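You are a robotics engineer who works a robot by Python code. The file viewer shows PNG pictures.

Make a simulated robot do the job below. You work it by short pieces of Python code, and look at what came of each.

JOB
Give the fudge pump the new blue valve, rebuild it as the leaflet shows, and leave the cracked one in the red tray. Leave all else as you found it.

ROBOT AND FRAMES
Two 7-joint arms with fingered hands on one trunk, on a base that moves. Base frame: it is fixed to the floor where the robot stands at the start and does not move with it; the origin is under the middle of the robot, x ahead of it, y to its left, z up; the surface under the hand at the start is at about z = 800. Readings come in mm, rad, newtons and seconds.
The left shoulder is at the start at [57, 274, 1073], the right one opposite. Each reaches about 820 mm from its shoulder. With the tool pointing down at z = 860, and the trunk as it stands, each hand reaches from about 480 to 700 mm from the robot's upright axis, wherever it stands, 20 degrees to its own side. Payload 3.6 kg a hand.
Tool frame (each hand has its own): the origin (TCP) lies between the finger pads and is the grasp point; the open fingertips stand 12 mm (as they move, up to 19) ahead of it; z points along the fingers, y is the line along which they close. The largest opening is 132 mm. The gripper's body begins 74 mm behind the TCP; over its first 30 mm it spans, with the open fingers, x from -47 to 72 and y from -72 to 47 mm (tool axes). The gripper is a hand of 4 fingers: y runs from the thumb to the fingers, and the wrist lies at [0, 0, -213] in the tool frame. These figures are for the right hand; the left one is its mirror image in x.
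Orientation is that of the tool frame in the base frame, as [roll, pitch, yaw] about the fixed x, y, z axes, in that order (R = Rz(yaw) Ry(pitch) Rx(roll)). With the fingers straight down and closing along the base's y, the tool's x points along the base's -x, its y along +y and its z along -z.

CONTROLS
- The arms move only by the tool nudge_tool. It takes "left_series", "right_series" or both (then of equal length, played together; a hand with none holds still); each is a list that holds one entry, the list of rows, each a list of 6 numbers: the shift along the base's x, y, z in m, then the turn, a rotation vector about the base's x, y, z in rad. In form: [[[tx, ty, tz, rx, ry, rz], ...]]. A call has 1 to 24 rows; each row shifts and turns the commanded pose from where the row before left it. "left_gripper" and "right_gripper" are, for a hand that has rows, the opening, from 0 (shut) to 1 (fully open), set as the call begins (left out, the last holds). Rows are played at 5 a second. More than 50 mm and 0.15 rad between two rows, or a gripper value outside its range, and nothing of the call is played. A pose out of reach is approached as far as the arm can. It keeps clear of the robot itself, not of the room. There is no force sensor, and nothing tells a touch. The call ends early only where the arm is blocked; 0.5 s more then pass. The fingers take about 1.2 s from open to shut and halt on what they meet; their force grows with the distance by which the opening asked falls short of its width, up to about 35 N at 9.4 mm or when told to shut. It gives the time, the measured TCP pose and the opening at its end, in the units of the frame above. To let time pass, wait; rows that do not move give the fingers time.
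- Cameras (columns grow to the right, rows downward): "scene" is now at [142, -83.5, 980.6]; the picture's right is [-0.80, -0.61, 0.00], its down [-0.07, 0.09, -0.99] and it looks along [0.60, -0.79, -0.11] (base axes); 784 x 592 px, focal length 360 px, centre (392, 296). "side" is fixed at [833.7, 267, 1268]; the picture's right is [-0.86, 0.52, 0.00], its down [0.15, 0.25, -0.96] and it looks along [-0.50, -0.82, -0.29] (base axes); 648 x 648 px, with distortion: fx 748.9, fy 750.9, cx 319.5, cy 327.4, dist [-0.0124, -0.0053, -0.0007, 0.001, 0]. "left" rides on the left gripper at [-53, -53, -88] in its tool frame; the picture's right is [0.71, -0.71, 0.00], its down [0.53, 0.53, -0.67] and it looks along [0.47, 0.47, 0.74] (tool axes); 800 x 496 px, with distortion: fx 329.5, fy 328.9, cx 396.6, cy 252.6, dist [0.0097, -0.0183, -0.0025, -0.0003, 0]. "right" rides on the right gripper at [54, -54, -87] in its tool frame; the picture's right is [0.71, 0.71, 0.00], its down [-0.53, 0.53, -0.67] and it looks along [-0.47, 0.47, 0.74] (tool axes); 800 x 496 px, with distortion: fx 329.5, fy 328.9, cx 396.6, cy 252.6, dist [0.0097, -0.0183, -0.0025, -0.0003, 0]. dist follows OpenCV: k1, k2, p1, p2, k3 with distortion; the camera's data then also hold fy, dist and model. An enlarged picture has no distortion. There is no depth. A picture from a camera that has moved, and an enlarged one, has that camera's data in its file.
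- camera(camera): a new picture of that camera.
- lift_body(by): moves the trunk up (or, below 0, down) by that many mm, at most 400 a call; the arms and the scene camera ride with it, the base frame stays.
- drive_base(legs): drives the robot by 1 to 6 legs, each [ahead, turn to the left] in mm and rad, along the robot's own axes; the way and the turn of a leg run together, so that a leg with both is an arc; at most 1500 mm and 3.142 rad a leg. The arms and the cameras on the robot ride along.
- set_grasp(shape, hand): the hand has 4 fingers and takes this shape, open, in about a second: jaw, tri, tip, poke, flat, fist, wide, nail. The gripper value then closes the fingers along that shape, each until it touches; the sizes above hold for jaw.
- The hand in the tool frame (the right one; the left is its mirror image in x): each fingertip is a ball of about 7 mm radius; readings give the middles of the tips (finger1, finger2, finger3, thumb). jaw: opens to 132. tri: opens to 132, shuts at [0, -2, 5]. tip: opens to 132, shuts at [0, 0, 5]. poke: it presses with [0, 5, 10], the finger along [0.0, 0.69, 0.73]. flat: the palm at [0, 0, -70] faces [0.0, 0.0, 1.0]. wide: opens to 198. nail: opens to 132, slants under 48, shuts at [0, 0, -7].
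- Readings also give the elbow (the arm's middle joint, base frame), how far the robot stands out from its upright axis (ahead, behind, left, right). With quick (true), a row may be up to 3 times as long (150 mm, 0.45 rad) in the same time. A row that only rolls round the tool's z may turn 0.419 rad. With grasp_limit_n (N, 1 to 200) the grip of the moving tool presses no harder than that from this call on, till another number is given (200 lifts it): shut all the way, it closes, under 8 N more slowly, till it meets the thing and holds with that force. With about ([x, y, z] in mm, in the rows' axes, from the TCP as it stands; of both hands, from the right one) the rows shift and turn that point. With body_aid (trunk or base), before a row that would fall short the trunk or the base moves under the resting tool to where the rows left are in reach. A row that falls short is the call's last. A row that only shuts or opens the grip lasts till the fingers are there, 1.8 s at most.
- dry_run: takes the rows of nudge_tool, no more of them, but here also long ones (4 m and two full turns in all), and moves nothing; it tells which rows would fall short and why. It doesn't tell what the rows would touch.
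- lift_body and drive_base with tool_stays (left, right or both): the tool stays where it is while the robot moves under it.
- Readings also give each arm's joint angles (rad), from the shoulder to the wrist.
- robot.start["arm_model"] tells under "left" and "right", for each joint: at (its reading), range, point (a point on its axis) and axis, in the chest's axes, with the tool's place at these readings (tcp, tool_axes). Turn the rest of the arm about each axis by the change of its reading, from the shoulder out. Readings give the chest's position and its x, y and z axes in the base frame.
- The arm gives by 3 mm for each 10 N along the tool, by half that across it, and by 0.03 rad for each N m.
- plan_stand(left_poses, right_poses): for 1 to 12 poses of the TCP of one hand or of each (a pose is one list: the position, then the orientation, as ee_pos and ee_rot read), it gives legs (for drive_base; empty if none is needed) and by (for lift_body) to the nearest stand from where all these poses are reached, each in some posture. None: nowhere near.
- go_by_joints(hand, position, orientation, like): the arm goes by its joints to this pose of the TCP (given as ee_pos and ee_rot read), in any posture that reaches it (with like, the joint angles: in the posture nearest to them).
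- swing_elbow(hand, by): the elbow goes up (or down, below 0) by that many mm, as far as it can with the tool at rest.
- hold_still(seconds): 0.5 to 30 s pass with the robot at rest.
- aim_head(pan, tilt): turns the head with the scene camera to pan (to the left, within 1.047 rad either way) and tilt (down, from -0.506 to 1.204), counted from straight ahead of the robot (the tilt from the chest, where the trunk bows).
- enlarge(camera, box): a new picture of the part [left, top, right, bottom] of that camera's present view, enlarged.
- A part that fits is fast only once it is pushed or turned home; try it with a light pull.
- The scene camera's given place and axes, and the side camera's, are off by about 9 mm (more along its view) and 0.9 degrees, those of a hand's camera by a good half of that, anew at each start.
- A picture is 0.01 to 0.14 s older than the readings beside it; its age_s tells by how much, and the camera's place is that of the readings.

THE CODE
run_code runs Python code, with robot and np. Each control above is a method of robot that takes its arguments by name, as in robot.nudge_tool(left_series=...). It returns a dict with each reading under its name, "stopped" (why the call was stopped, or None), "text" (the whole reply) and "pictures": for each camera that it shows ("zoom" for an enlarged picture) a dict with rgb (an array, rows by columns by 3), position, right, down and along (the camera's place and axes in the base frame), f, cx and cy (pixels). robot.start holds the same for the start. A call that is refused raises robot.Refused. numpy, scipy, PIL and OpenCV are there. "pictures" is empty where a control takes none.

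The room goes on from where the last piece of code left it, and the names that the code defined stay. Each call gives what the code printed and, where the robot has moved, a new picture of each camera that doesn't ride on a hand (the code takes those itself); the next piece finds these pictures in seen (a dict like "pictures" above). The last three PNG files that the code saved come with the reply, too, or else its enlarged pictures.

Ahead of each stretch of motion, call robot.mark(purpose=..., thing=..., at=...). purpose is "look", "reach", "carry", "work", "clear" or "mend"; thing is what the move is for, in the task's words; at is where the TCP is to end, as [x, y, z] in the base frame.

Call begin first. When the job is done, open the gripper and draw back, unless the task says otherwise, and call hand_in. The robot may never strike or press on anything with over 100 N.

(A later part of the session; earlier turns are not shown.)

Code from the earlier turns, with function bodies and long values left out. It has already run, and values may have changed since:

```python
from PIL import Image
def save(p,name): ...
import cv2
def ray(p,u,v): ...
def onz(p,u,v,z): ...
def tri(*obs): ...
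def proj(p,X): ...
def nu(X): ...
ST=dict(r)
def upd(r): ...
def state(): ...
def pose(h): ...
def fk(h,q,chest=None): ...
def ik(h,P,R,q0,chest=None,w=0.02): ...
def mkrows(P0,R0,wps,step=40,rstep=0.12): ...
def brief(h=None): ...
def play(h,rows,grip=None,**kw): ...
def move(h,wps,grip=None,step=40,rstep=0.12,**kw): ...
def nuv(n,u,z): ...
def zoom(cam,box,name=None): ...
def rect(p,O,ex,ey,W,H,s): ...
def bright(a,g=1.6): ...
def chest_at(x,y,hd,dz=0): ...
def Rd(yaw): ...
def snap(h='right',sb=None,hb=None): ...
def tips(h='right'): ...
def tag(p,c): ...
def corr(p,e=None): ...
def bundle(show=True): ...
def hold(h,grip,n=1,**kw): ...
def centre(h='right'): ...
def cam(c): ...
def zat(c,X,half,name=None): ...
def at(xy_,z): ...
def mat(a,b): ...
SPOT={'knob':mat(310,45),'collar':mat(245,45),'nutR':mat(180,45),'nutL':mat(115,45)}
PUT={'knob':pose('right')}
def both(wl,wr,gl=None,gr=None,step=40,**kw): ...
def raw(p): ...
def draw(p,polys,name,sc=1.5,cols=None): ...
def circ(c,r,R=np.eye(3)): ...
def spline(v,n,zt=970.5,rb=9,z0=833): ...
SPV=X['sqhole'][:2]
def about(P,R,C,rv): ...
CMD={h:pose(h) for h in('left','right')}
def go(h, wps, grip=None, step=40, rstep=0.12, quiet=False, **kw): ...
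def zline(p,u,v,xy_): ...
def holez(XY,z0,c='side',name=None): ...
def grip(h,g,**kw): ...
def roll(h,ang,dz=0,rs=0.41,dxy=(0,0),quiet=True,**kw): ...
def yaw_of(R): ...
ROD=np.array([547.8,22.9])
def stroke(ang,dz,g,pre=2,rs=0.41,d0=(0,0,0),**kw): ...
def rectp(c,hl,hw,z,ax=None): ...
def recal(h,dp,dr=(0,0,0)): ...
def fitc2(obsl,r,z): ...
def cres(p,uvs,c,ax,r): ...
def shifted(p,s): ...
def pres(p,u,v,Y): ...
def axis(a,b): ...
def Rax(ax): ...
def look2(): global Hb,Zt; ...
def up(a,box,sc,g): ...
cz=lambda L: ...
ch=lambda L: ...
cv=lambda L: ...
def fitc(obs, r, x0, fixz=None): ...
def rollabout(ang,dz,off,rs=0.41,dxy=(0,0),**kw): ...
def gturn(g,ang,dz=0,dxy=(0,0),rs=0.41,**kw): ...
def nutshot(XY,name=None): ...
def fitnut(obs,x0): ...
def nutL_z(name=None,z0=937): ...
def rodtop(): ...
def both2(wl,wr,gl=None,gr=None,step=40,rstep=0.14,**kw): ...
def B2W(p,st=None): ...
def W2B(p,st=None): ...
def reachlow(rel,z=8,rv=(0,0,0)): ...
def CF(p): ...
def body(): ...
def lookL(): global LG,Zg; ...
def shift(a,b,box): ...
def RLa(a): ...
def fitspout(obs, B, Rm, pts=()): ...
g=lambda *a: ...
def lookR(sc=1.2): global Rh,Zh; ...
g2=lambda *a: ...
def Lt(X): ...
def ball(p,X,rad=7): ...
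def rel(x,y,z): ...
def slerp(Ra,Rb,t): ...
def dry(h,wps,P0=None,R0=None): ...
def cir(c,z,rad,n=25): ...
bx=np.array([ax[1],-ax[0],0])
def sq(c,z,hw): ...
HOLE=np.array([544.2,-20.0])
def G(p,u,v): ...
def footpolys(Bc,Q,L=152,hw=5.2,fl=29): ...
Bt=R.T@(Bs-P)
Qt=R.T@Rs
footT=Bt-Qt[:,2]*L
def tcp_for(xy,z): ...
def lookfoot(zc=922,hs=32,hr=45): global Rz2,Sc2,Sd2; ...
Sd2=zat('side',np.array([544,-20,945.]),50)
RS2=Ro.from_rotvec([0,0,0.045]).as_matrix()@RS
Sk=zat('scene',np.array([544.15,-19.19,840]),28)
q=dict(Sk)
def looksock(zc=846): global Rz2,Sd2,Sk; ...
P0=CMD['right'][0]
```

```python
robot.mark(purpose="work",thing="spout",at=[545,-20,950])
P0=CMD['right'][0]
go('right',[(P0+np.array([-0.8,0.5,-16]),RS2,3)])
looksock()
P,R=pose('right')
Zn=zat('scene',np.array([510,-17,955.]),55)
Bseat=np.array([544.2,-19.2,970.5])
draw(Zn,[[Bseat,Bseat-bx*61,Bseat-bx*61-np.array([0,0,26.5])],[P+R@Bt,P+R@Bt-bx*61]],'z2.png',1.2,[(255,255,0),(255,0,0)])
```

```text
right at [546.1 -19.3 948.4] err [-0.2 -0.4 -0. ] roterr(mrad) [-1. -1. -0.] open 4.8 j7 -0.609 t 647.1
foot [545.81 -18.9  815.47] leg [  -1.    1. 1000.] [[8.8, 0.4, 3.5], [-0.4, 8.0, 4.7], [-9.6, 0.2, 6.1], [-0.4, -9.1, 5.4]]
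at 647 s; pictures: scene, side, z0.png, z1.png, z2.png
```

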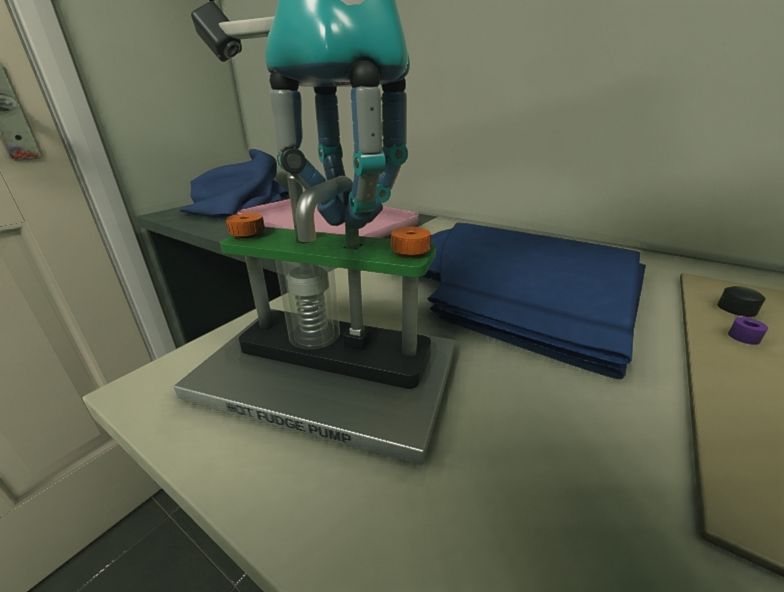

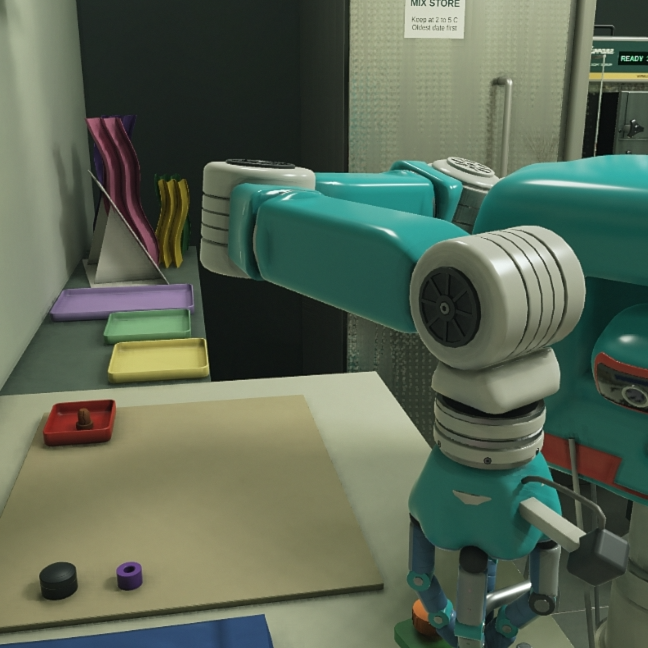

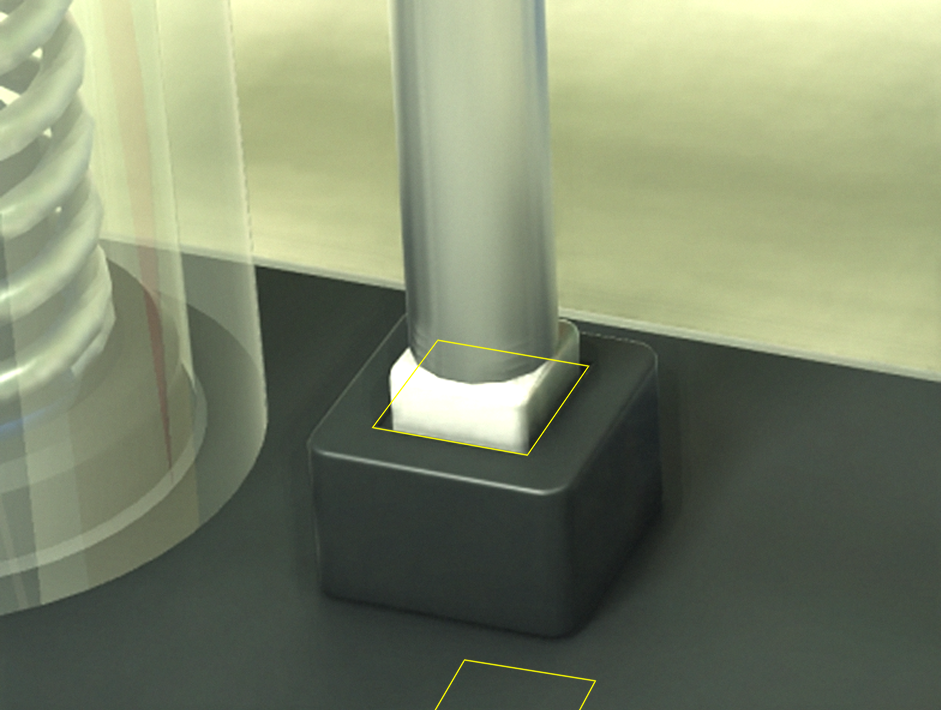

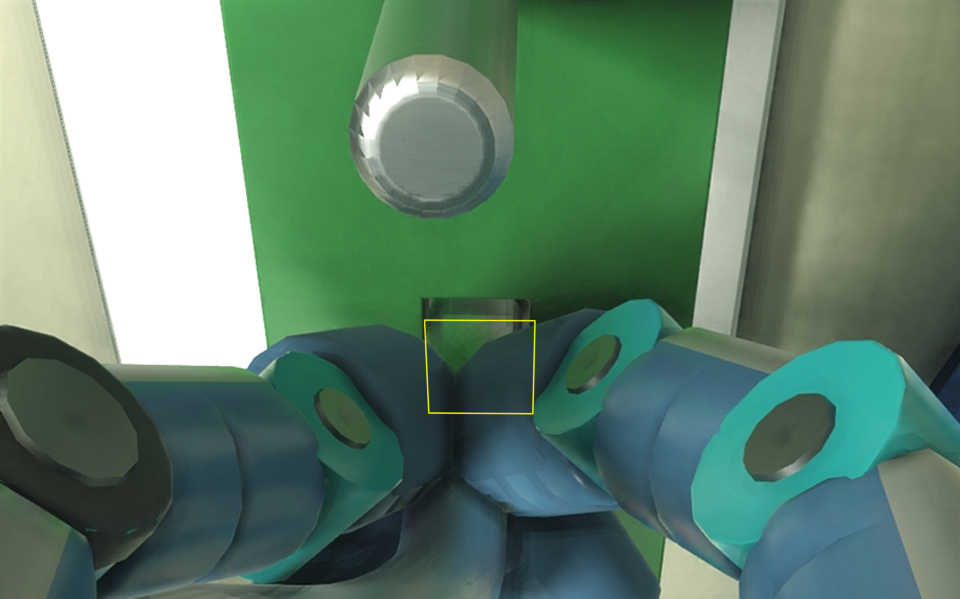

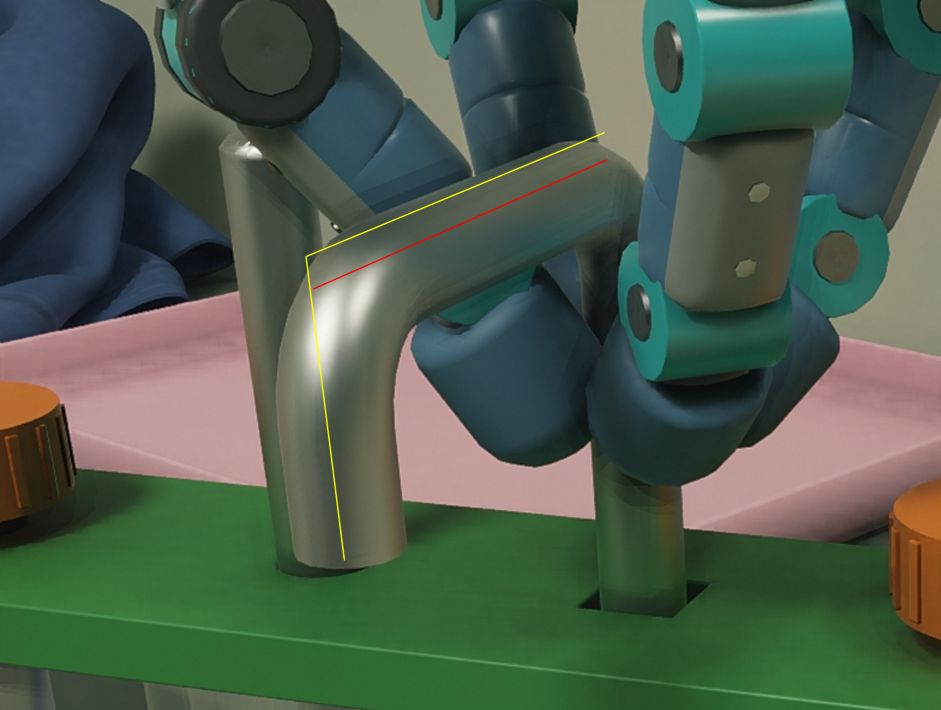

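```python
Sk0=Sk
P0=CMD['right'][0]
go('right',[(P0+np.array([0,0,-3.5]),RS2,2)])
looksock()
```

```text
right at [544.6 -18.7 949. ] err [-1.7  0.2  4.1] roterr(mrad) [ 0. -2. -0.] open 5.5 j7 -0.611 t 648.0
foot [544.51 -18.13 816.07] leg [  -2.   -0. 1000.] [[8.8, 0.4, 3.5], [-0.4, 8.0, 4.7], [-9.6, 0.2, 6.1], [0.2, -8.9, 4.8]]
at 648 s; pictures: scene, side, z0.png, z1.png
```

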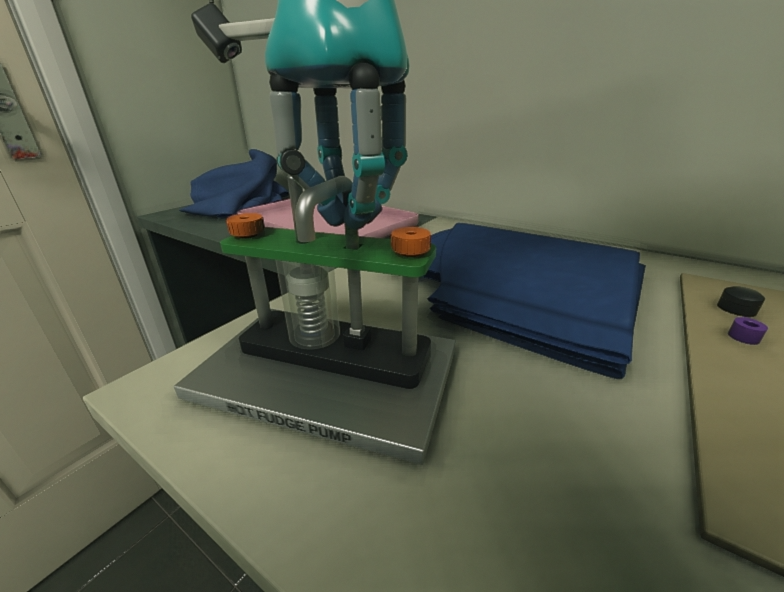

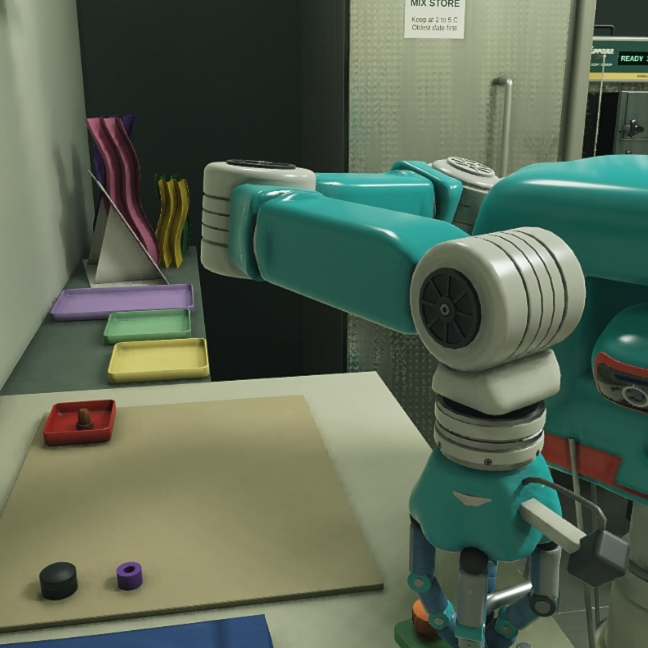

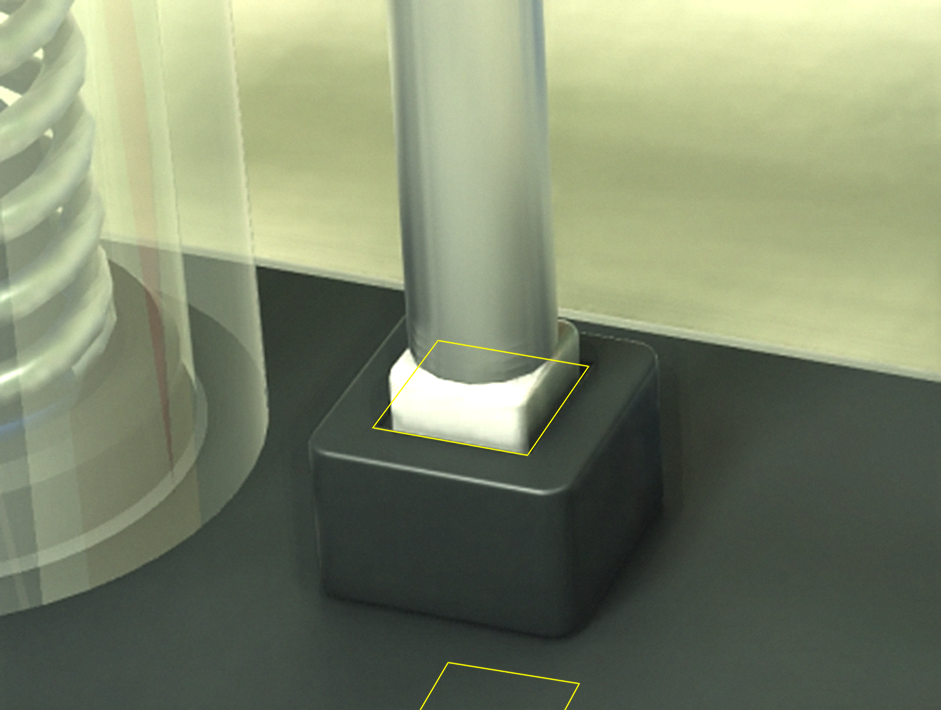

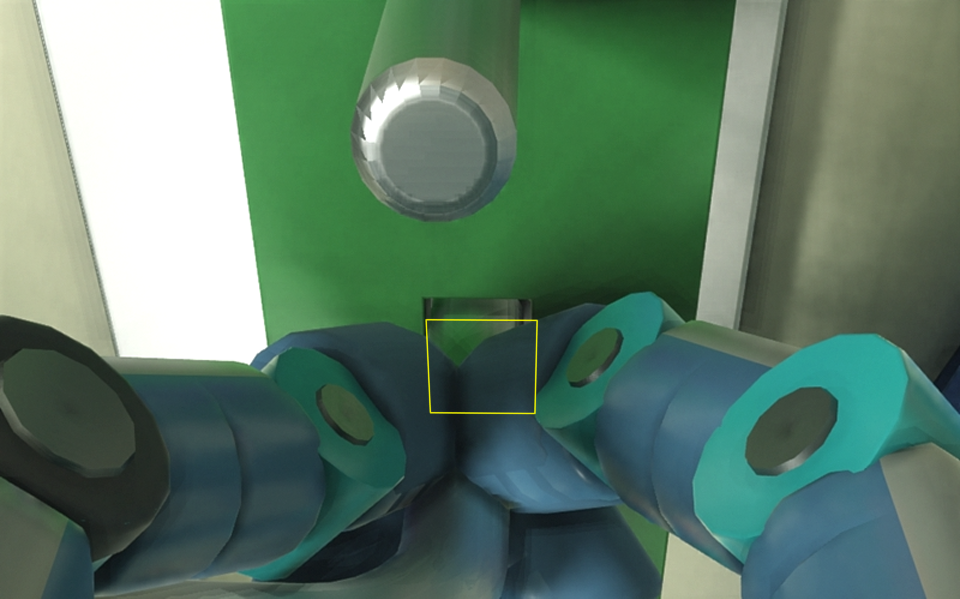

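```python
cands=[]
for k,v in list(globals().items()):
    if isinstance(v,dict) and 'rgb' in v and 'position' in v:
        X=np.array([544.15,-19.19,845.]);q=X-v['position']
        if q@v['along']>0:
            uv=proj(v,X);H,W=v['rgb'].shape[:2]
            if 0<uv[0]<W and 0<uv[1]<H: cands.append((k,v.get('cam'),round(v['f']/(q@v['along']),2),uv.round(0)))
for c in cands:print(c)
tiles=[]
for k,c,s,uv in cands[:24]:
    v=globals()[k];hw=22*s
    M=np.array([[200/(2*hw),0,100-uv[0]*200/(2*hw)],[0,200/(2*hw),100-uv[1]*200/(2*hw)]])
    t=cv2.warpAffine(bright(np.asarray(v['rgb']),1.8),M,(200,200),flags=cv2.INTER_CUBIC);cv2.putText(t,k,(3,15),0,0.5,(255,255,0));tiles.append(t)
while len(tiles)%6:tiles.append(np.zeros((200,200,3),'uint8'))
Image.fromarray(np.vstack([np.hstack(tiles[i:i+6]) for i in range(0,len(tiles),6)])).save('z0.png')
```

```text
('Z0', 'scene', np.float64(2.37), array([453., 374.]))
('q', 'scene', np.float64(12.52), array([390., 245.]))
('L1', 'left', np.float64(6.52), array([439., 130.]))
('S5', 'scene', np.float64(1.02), array([345., 285.]))
('Z5', 'scene', np.float64(2.42), array([498., 379.]))
('S6', 'scene', np.float64(1.18), array([416., 325.]))
('Z6', 'scene', np.float64(2.85), array([465., 446.]))
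('R6', None, np.float64(0.64), array([497., 314.]))
('hp', None, np.float64(1.58), array([389.,  11.]))
('Hfa', None, np.float64(1.58), array([389.,  11.]))
('p_', 'scene', np.float64(1.02), array([345., 285.]))
('ZRod', 'scene', np.float64(2.64), array([510., 552.]))
('Sk', 'scene', np.float64(12.51), array([400., 309.]))
('hl', 'left', np.float64(1.47), array([366.,  59.]))
('ZRod_', 'scene', np.float64(2.68), array([524., 556.]))
('Zd', 'scene', np.float64(2.75), array([389., 524.]))
('Lsp', 'left', np.float64(6.48), array([440., 113.]))
('Hn2', 'right', np.float64(6.86), array([673.,  17.]))
('Zt', 'scene', np.float64(2.8), array([455., 444.]))
('Sk0', 'scene', np.float64(12.53), array([400., 309.]))
('Hb0', 'right', np.float64(1.96), array([408., 134.]))
('Hb1', 'right', np.float64(1.45), array([407.,  92.]))
('Zp2', 'scene', np.float64(8.54), array([740., 419.]))
('Zu', 'scene', np.float64(6.87), array([680., 545.]))
('Zt2', 'scene', np.float64(4.02), array([561., 442.]))
('Hn0', 'right', np.float64(7.45), array([689.,   3.]))
('Hw', 'right', np.float64(2.62), array([598., 194.]))
('Rz2', 'right', np.float64(5.37), array([411.,  90.]))
Traceback (most recent call last):
  File "code229", line 13, in <module>
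    t=cv2.warpAffine(bright(np.asarray(v['rgb']),1.8),M,(200,200),flags=cv2.INTER_CUBIC);cv2.putText(t,k,(3,15),0,0.5,(255,255,0));tiles.append(t)
                                       ~^^^^^^^
IndexError: only integers, slices (`:`), ellipsis (`...`), numpy.newaxis (`None`) and integer or boolean arrays are valid indices
at 648 s; pictures: none, as the robot has not moved
```

```python
tiles=[]
for k_,c_,s_,uv in cands:
    v_=globals()[k_]
    if not isinstance(v_,dict) or c_!='scene':continue
    hw=22*s_
    M=np.array([[200/(2*hw),0,100-uv[0]*200/(2*hw)],[0,200/(2*hw),100-uv[1]*200/(2*hw)]])
    t_=cv2.warpAffine(bright(np.asarray(v_['rgb']),1.8),M,(200,200),flags=cv2.INTER_CUBIC);cv2.putText(t_,k_,(3,15),0,0.5,(255,0,0));tiles.append(t_)
while len(tiles)%5:tiles.append(np.zeros((200,200,3),'uint8'))
Image.fromarray(np.vstack([np.hstack(tiles[i:i+5]) for i in range(0,len(tiles),5)])).save('z0.png')
```

```text
at 648 s; pictures: z0.png
```

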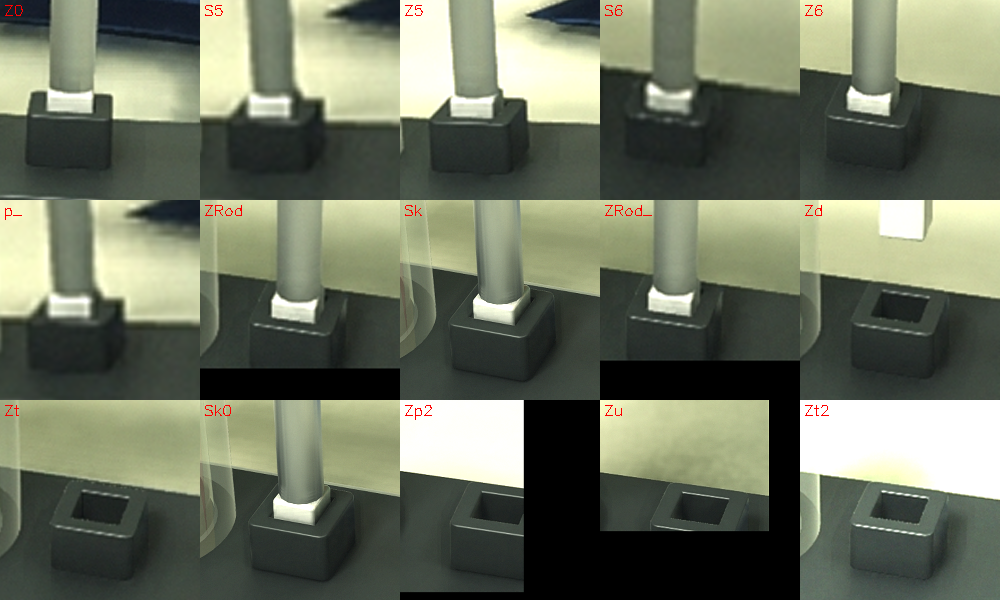

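```python
print(PUT['collar'][0],PUT['knob'][0],SPOT)
Kc=np.array([661.3,-375]);Kk=np.array([722,-400.])
Sd=zat('side',np.array([690,-387,818.]),65);Sc=zat('scene',np.array([690,-387,818.]),42)
pl=[cir(Kc,823,11.75),cir(Kc,807,11.75),cir(Kc,823,5.5),cir(Kk,807,17),cir(Kk,826,17)]
for p,n in((Sd,'z0.png'),(Sc,'z1.png')):
    q=dict(p);q['rgb']=bright(np.asarray(p['rgb']),1.5);draw(q,pl,n,1.3)
```

```text
[ 662.2 -375.2  821.7] [ 722.1 -400.5  821.2] {'knob': array([ 721.53, -398.01]), 'collar': array([ 660.82, -374.74]), 'nutR': array([ 600.11, -351.47]), 'nutL': array([ 590., -476.]), 'cyl': array([ 490., -525.]), 'piston': array([ 500., -435.]), 'spring': array([ 508., -305.])}
at 648 s; pictures: z0.png, z1.png
```

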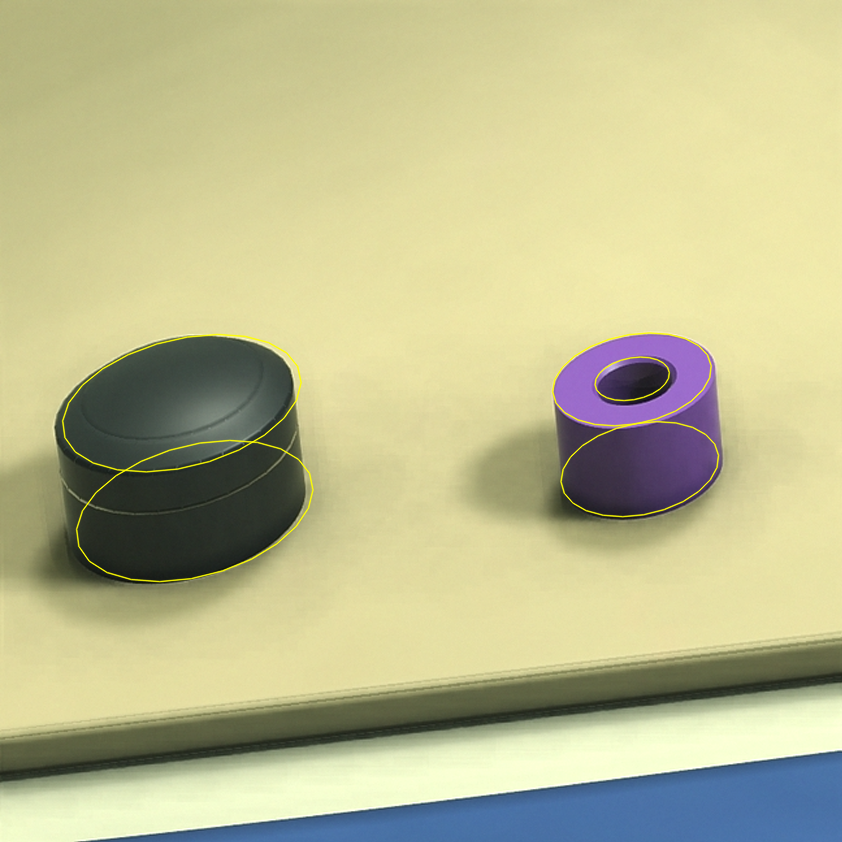

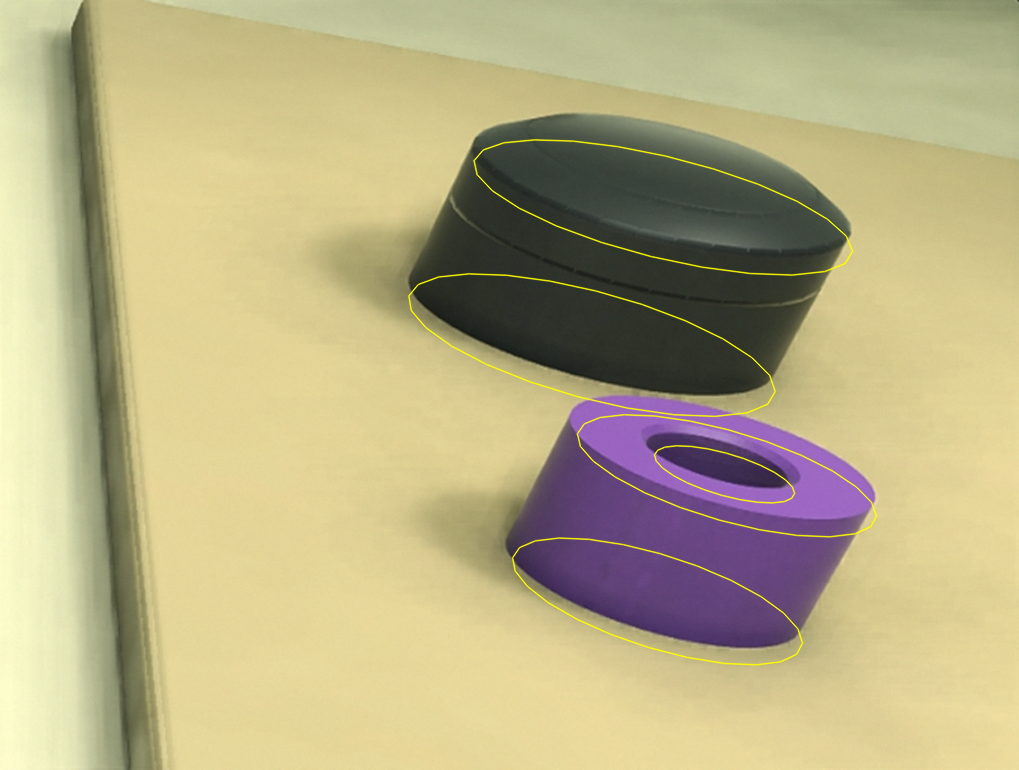

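```python
PSK=0.41+np.pi;RK=Rd(PSK);Kc=np.array([661.2,-375.])
P0,R0_=CMD['right']
w1=[(P0+[-0.5,0,3.5],R0_,4),(P0+[-0.5,0,4],R0_),(P0+[-0.5,0,58],R0_,18)]
w2=[([575,-120,1003],RK,38),(at(Kc+[-20,45],900),RK,40),(at(Kc,852),RK,28)]
dry('right',w1+w2+[(at(Kc,823),RK)])
robot.mark(purpose="clear",thing="spout",at=[545,-19,1003])
go('right',w1[:1]);hold('right',0.28)
go('right',w1[2:])
print(ST['right_fingertips'])
Zn=zat('scene',np.array([530,-10,925.]),130);save(Zn,'z0.png')
```

```text
19 every row is in reach
right fingertips at the last pose, as now bent (base frame): [[668.0, -373.0, 819.0], [663.0, -383.0, 818.0], [652.0, -379.0, 818.0], [657.0, -368.0, 818.0]]
right at [544.6 -18.8 949.3] err [-1.2  0.1  0.9] roterr(mrad) [-1. -1. -0.] open 5.5 j7 -0.609 t 648.7
right pos [544.2, -18.7, 949.0] rot [-3.136, 0.022, 0.694] open 38.1 q [1.682, 0.365, -1.304, 1.454, -1.461, 1.559, -0.609]
 tips [[24.1, -0.7, 4.1], [-0.5, 25.3, 4.9], [-24.9, 0.1, 4.3], [0.2, -25.0, 5.0]] centre [544.  -19.1 949. ]
right at [ 543.8  -20.4 1003.4] err [-2.  -1.5  0.5] roterr(mrad) [-1. -1. -0.] open 38.1 j7 -0.623 t 651.1
[[24.1, -0.7, 4.1], [-0.2, 25.7, 5.8], [-24.9, 0.1, 4.3], [0.2, -25.0, 5.0]]
at 651 s; pictures: scene, side, z0.png
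```

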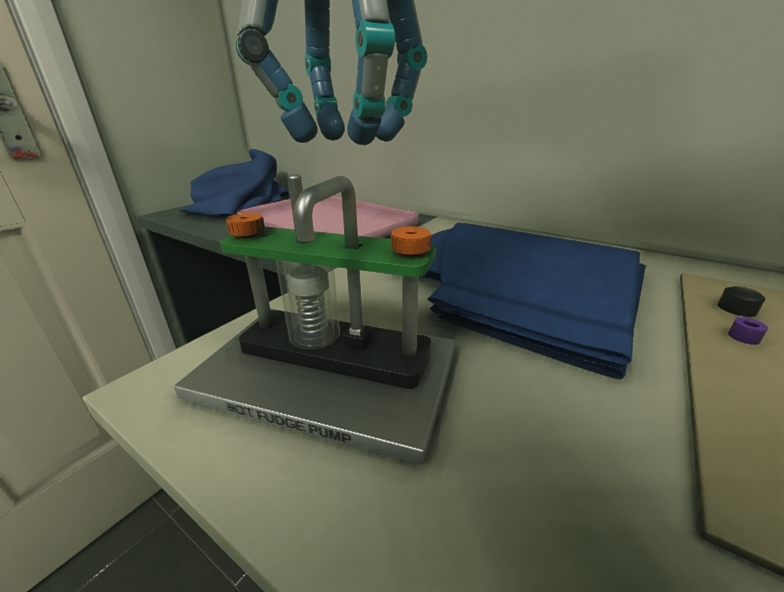

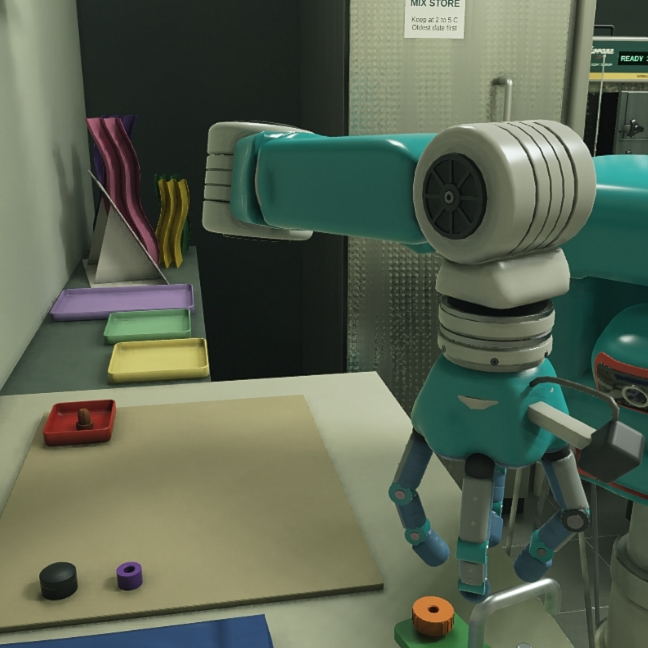

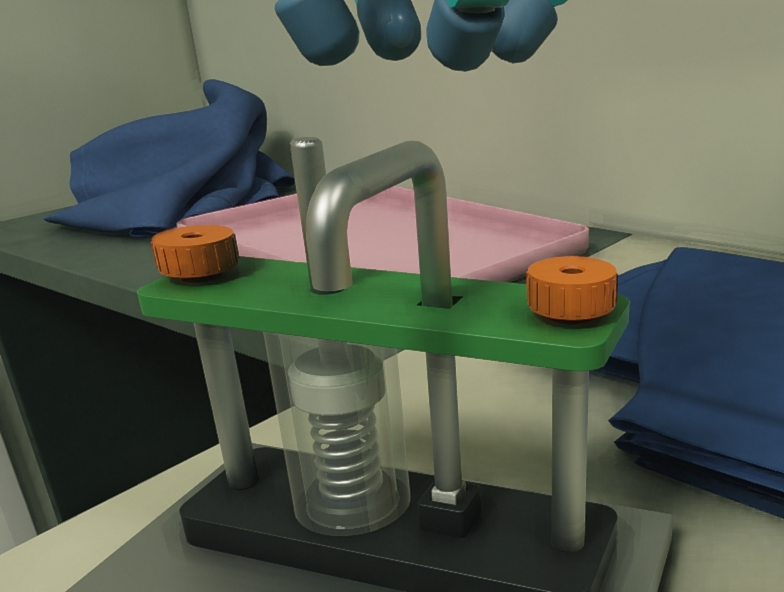

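```python
P,R=pose('right')
Zf=zat('scene',P+R@np.array([0,0,-20.]),85);Zg=zat('side',P+R@np.array([0,0,-25.]),105)
def fing(ang,rho,z,off=0):return P+R@np.array([rho*np.cos(ang)-off*np.sin(ang),rho*np.sin(ang)+off*np.cos(ang),z])
pl=[]
for rho in (30,40,50,60):pl.append([fing(-np.pi/2,rho,z,-8) for z in(-60,10)])
for z in (-50,-40,-30,-20,-10,0):pl.append([fing(-np.pi/2,rho,z,-8) for rho in(20,65)])
print(R.T@(Zf['position']-P),R.T@(Zg['position']-P))
q=dict(Zf);q['rgb']=bright(np.asarray(Zf['rgb']),1.5);draw(q,pl,'z0.png',1.2)
pl=[]
for rho in (30,40,50,60):pl.append([fing(-np.pi/2,rho,z,8) for z in(-60,10)])
for z in (-50,-40,-30,-20,-10,0):pl.append([fing(-np.pi/2,rho,z,8) for rho in(20,65)])
q=dict(Zg);q['rgb']=bright(np.asarray(Zg['rgb']),1.5);draw(q,pl,'z1.png',1.2)
```

```text
[-239.91  -87.92   -3.7 ] [ 391.29  -35.89 -268.54]
at 651 s; pictures: z0.png, z1.png
```

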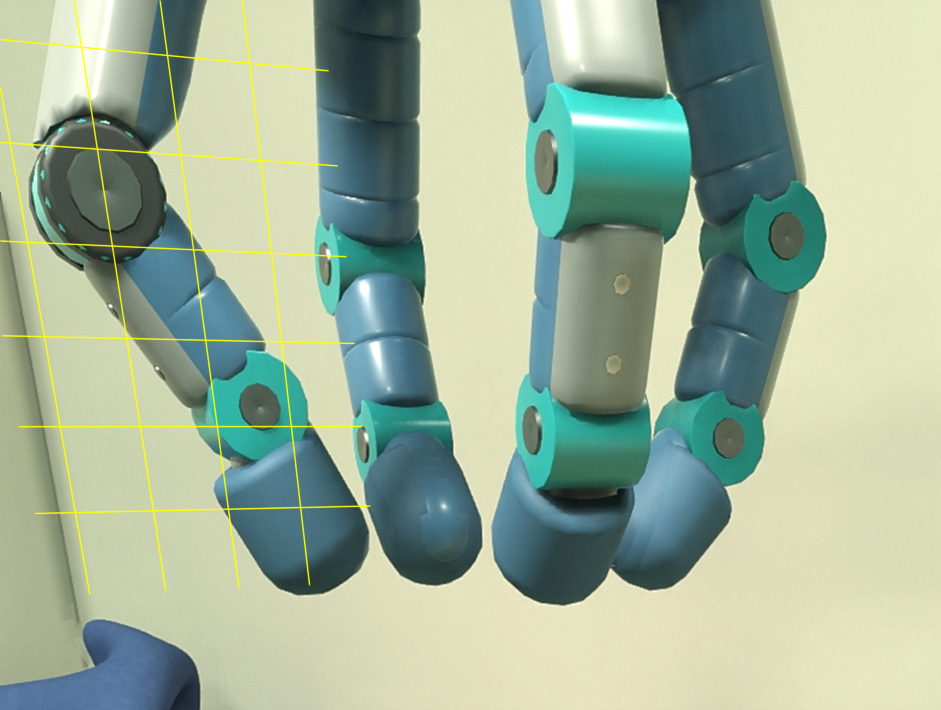

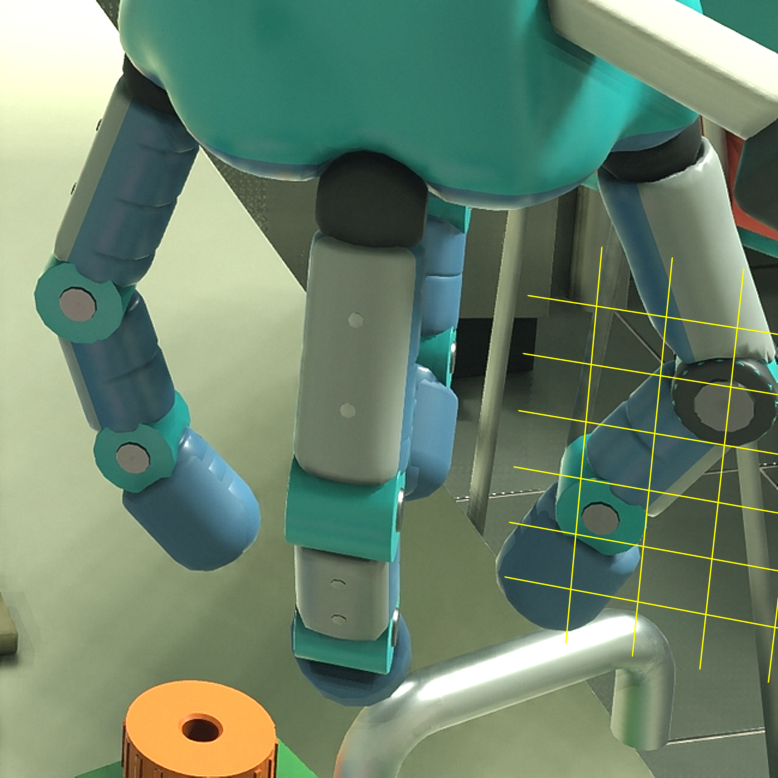

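```python
PSK=0.38+np.pi;RK=Rd(PSK)
robot.mark(purpose="reach",thing="collar",at=[661.2,-375,824])
go('right',[([575,-120,1000],Rd(PSK+0.2),38),(at(Kc+[-20,45],900),RK,40),(at(Kc,862),RK,28),(at(Kc,845),RK,12)])
P,R=pose('right')
Hc=zat('right',at(Kc,820),90);Sd=zat('side',at(Kc,828),50)
pl=[cir(Kc,823,12),cir(Kc,823,5.7),[P+R@np.array([0,0,5.]),P+R@np.array([0,0,38.])]]
for p,n in((Hc,'z0.png'),(Sd,'z1.png')):
    q=dict(p);q['rgb']=bright(np.asarray(p['rgb']),1.3);draw(q,pl,n,1.2)
```

```text
right at [ 659.5 -375.5  844.9] err [-1.7 -0.5 -0.1] roterr(mrad) [0. 1. 6.] open 38.1 j7 -0.941 t 654.5
at 655 s; pictures: scene, side, z0.png, z1.png
```

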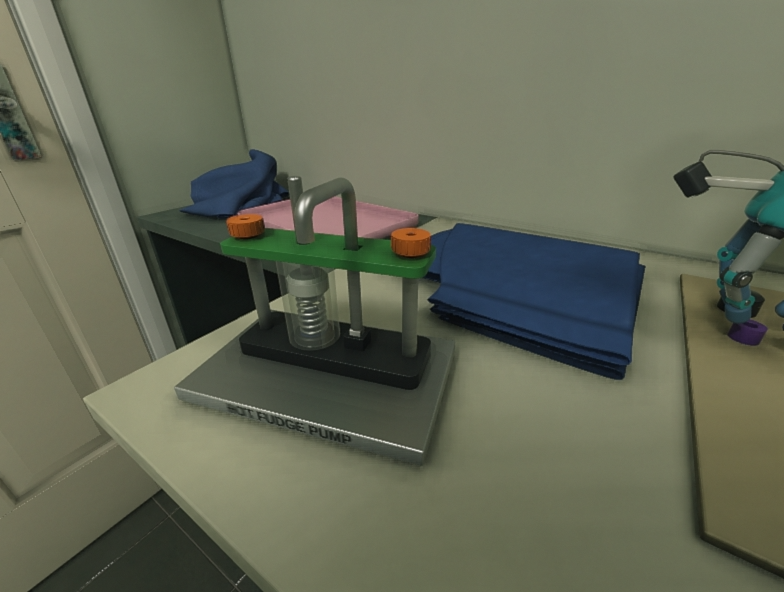

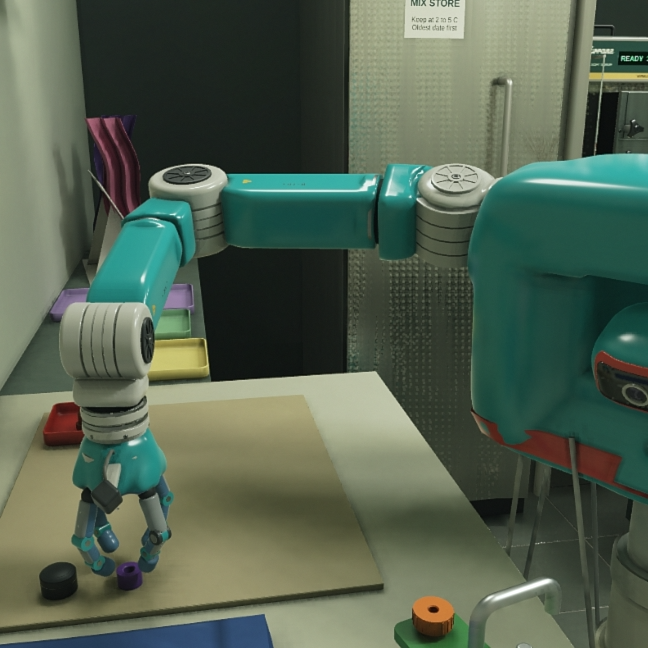

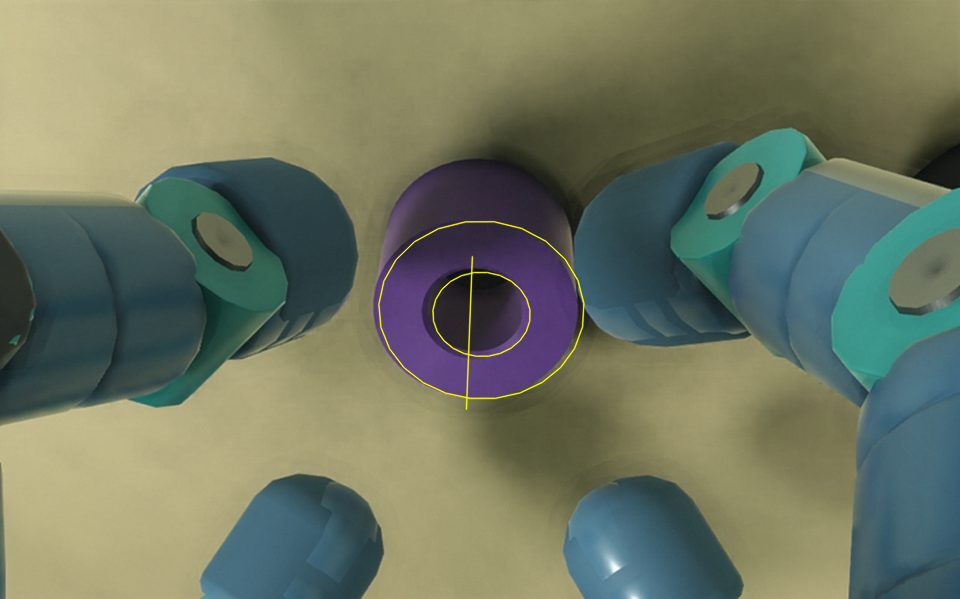

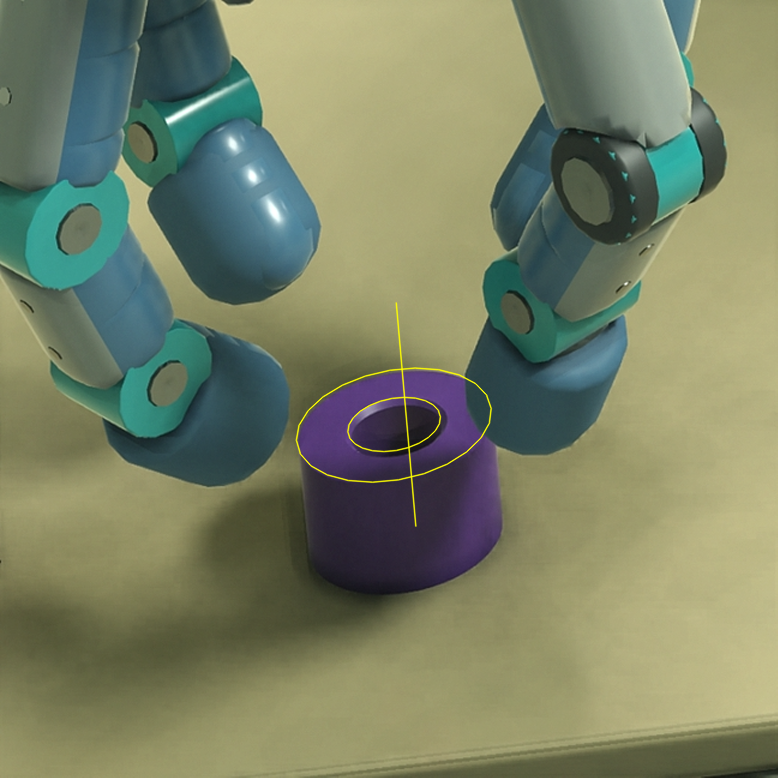

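```python
go('right',[(at(Kc+[0.8,0.3],824),RK,8)])
hold('right',0,grasp_limit_n=12)
P,R=pose('right')
Hc=zat('right',at(Kc,820),90);Sd=zat('side',at(Kc,822),50)
pl=[cir(Kc,823,12),cir(Kc,823,5.7),[P+R@np.array([0,0,1.]),P+R@np.array([0,0,17.])]]
for p,n in((Hc,'z0.png'),(Sd,'z1.png')):
    q=dict(p);q['rgb']=bright(np.asarray(p['rgb']),1.3);draw(q,pl,n,1.2)
```

```text
right at [ 660.2 -376.   823.9] err [-1.8 -1.3 -0.1] roterr(mrad) [0. 1. 6.] open 38.1 j7 -0.941 t 655.4
right pos [660.2, -376.0, 824.4] rot [-3.141, 0.001, 0.386] open 20.9 q [1.187, 1.232, -1.354, 1.759, -1.627, 1.279, -0.939]
 tips [[15.1, 0.4, 4.9], [-0.3, 14.4, 5.6], [-17.2, 0.5, 4.7], [-0.4, -16.1, 5.3]] centre [ 658.9 -375.6  824.4]
at 657 s; pictures: scene, side, z0.png, z1.png
```

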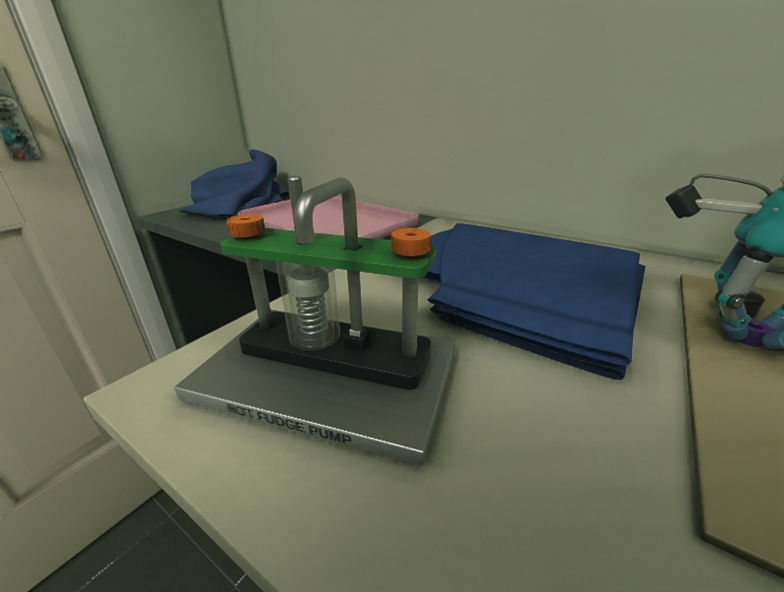

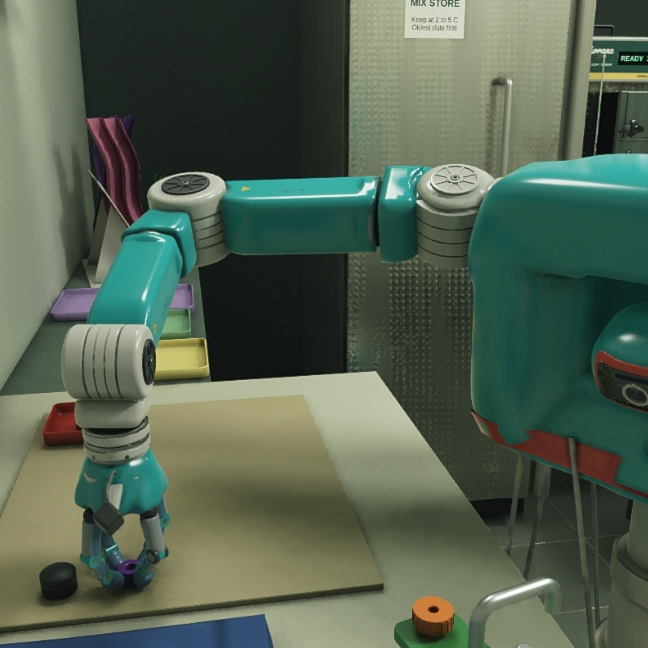

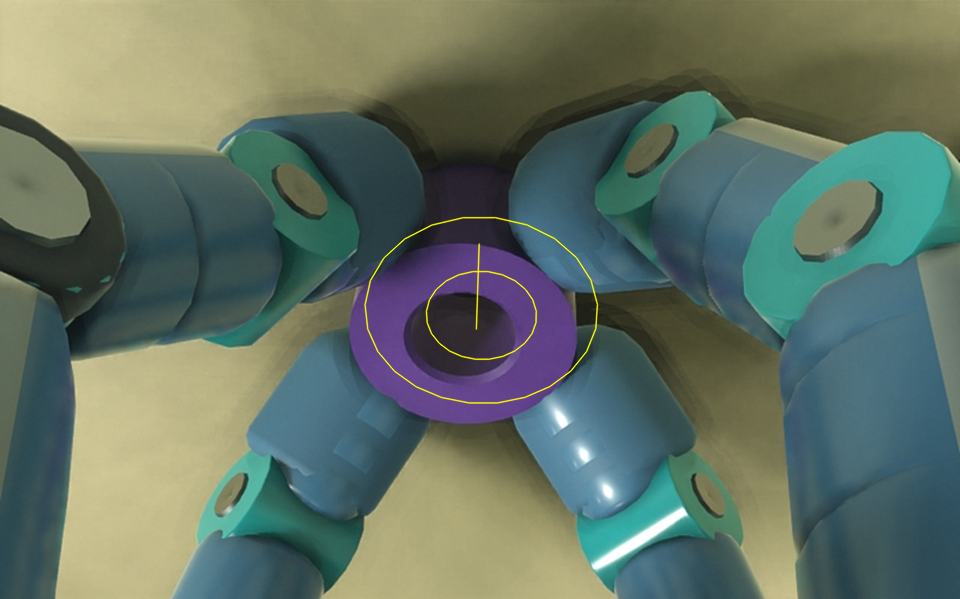

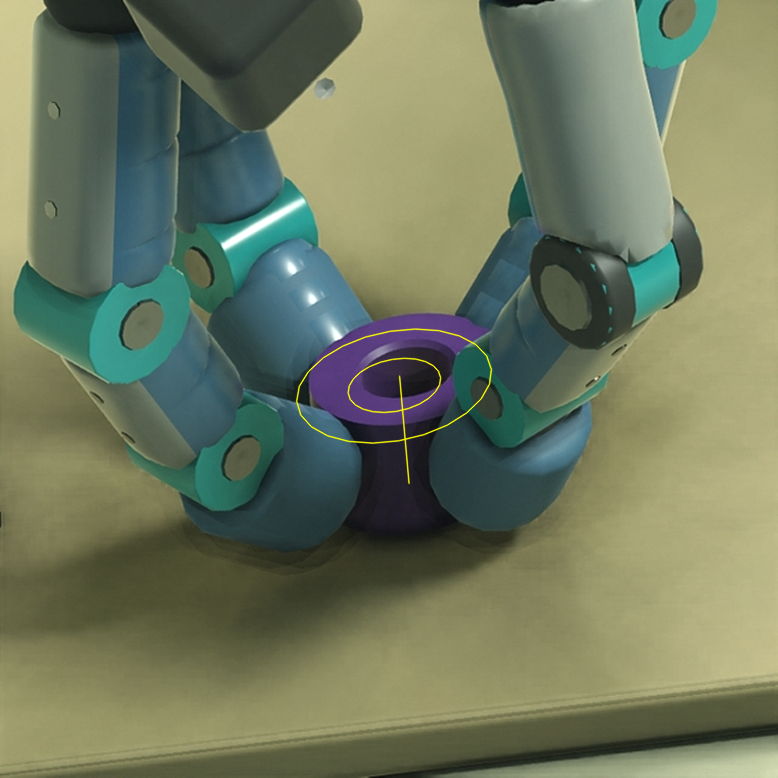

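```python
RT,e=tri((Zn,306,141),({**Zn,'position':np.array([0,0,968.]),'along':np.array([1.,0,0])},Zn['cx'],Zn['cy'])) if False else (onz(Zn,306,141,968),0)
print('rod top (scene, z=968)',RT)
robot.mark(purpose="carry",thing="collar",at=[547.8,22.7,936])
go('right',[(at(Kc+[0.8,0.3],850),RK,14),(at(Kc+[-20,45],910),RK,38),([575,-120,1002],RK,40),(at(ROD+[3,-25],1003),RK,38),(at(ROD+[1,0],998),RK,14),(at(ROD+[1,0],991),RK,7)])
def lookcol():
    global Hc,Sc,Sd
    P,R=pose('right')
    Hc=zat('right',P+R@np.array([0,0,14.]),75);Sc=zat('scene',P+R@np.array([0,0,14.]),42);Sd=zat('side',P+R@np.array([0,0,14.]),55)
    pl=[cir(ROD,968,5),[P+R@np.array([0,0,1.]),P+R@np.array([0,0,17.])]]
    for p,n in((Hc,'z0.png'),(Sc,'z1.png'),(Sd,'z2.png')):
        q=dict(p);q['rgb']=bright(np.asarray(p['rgb']),1.5);draw(q,pl,n,1.2)
    print(ST['right_fingertips'],centre('right'))
lookcol()
```

```text
rod top (scene, z=968) [545.92  20.79 968.  ]
right at [548.1  23.2 989.8] err [-0.7  0.3 -1.2] roterr(mrad) [-3.  1. -5.] open 20.2 j7 -0.358 t 660.8
[[13.5, -0.5, 4.5], [-0.5, 14.0, 5.5], [-15.5, -0.6, 3.5], [0.0, -16.5, 3.6]] [546.7  24.  989.8]
at 661 s; pictures: scene, side, z0.png, z1.png, z2.png
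```

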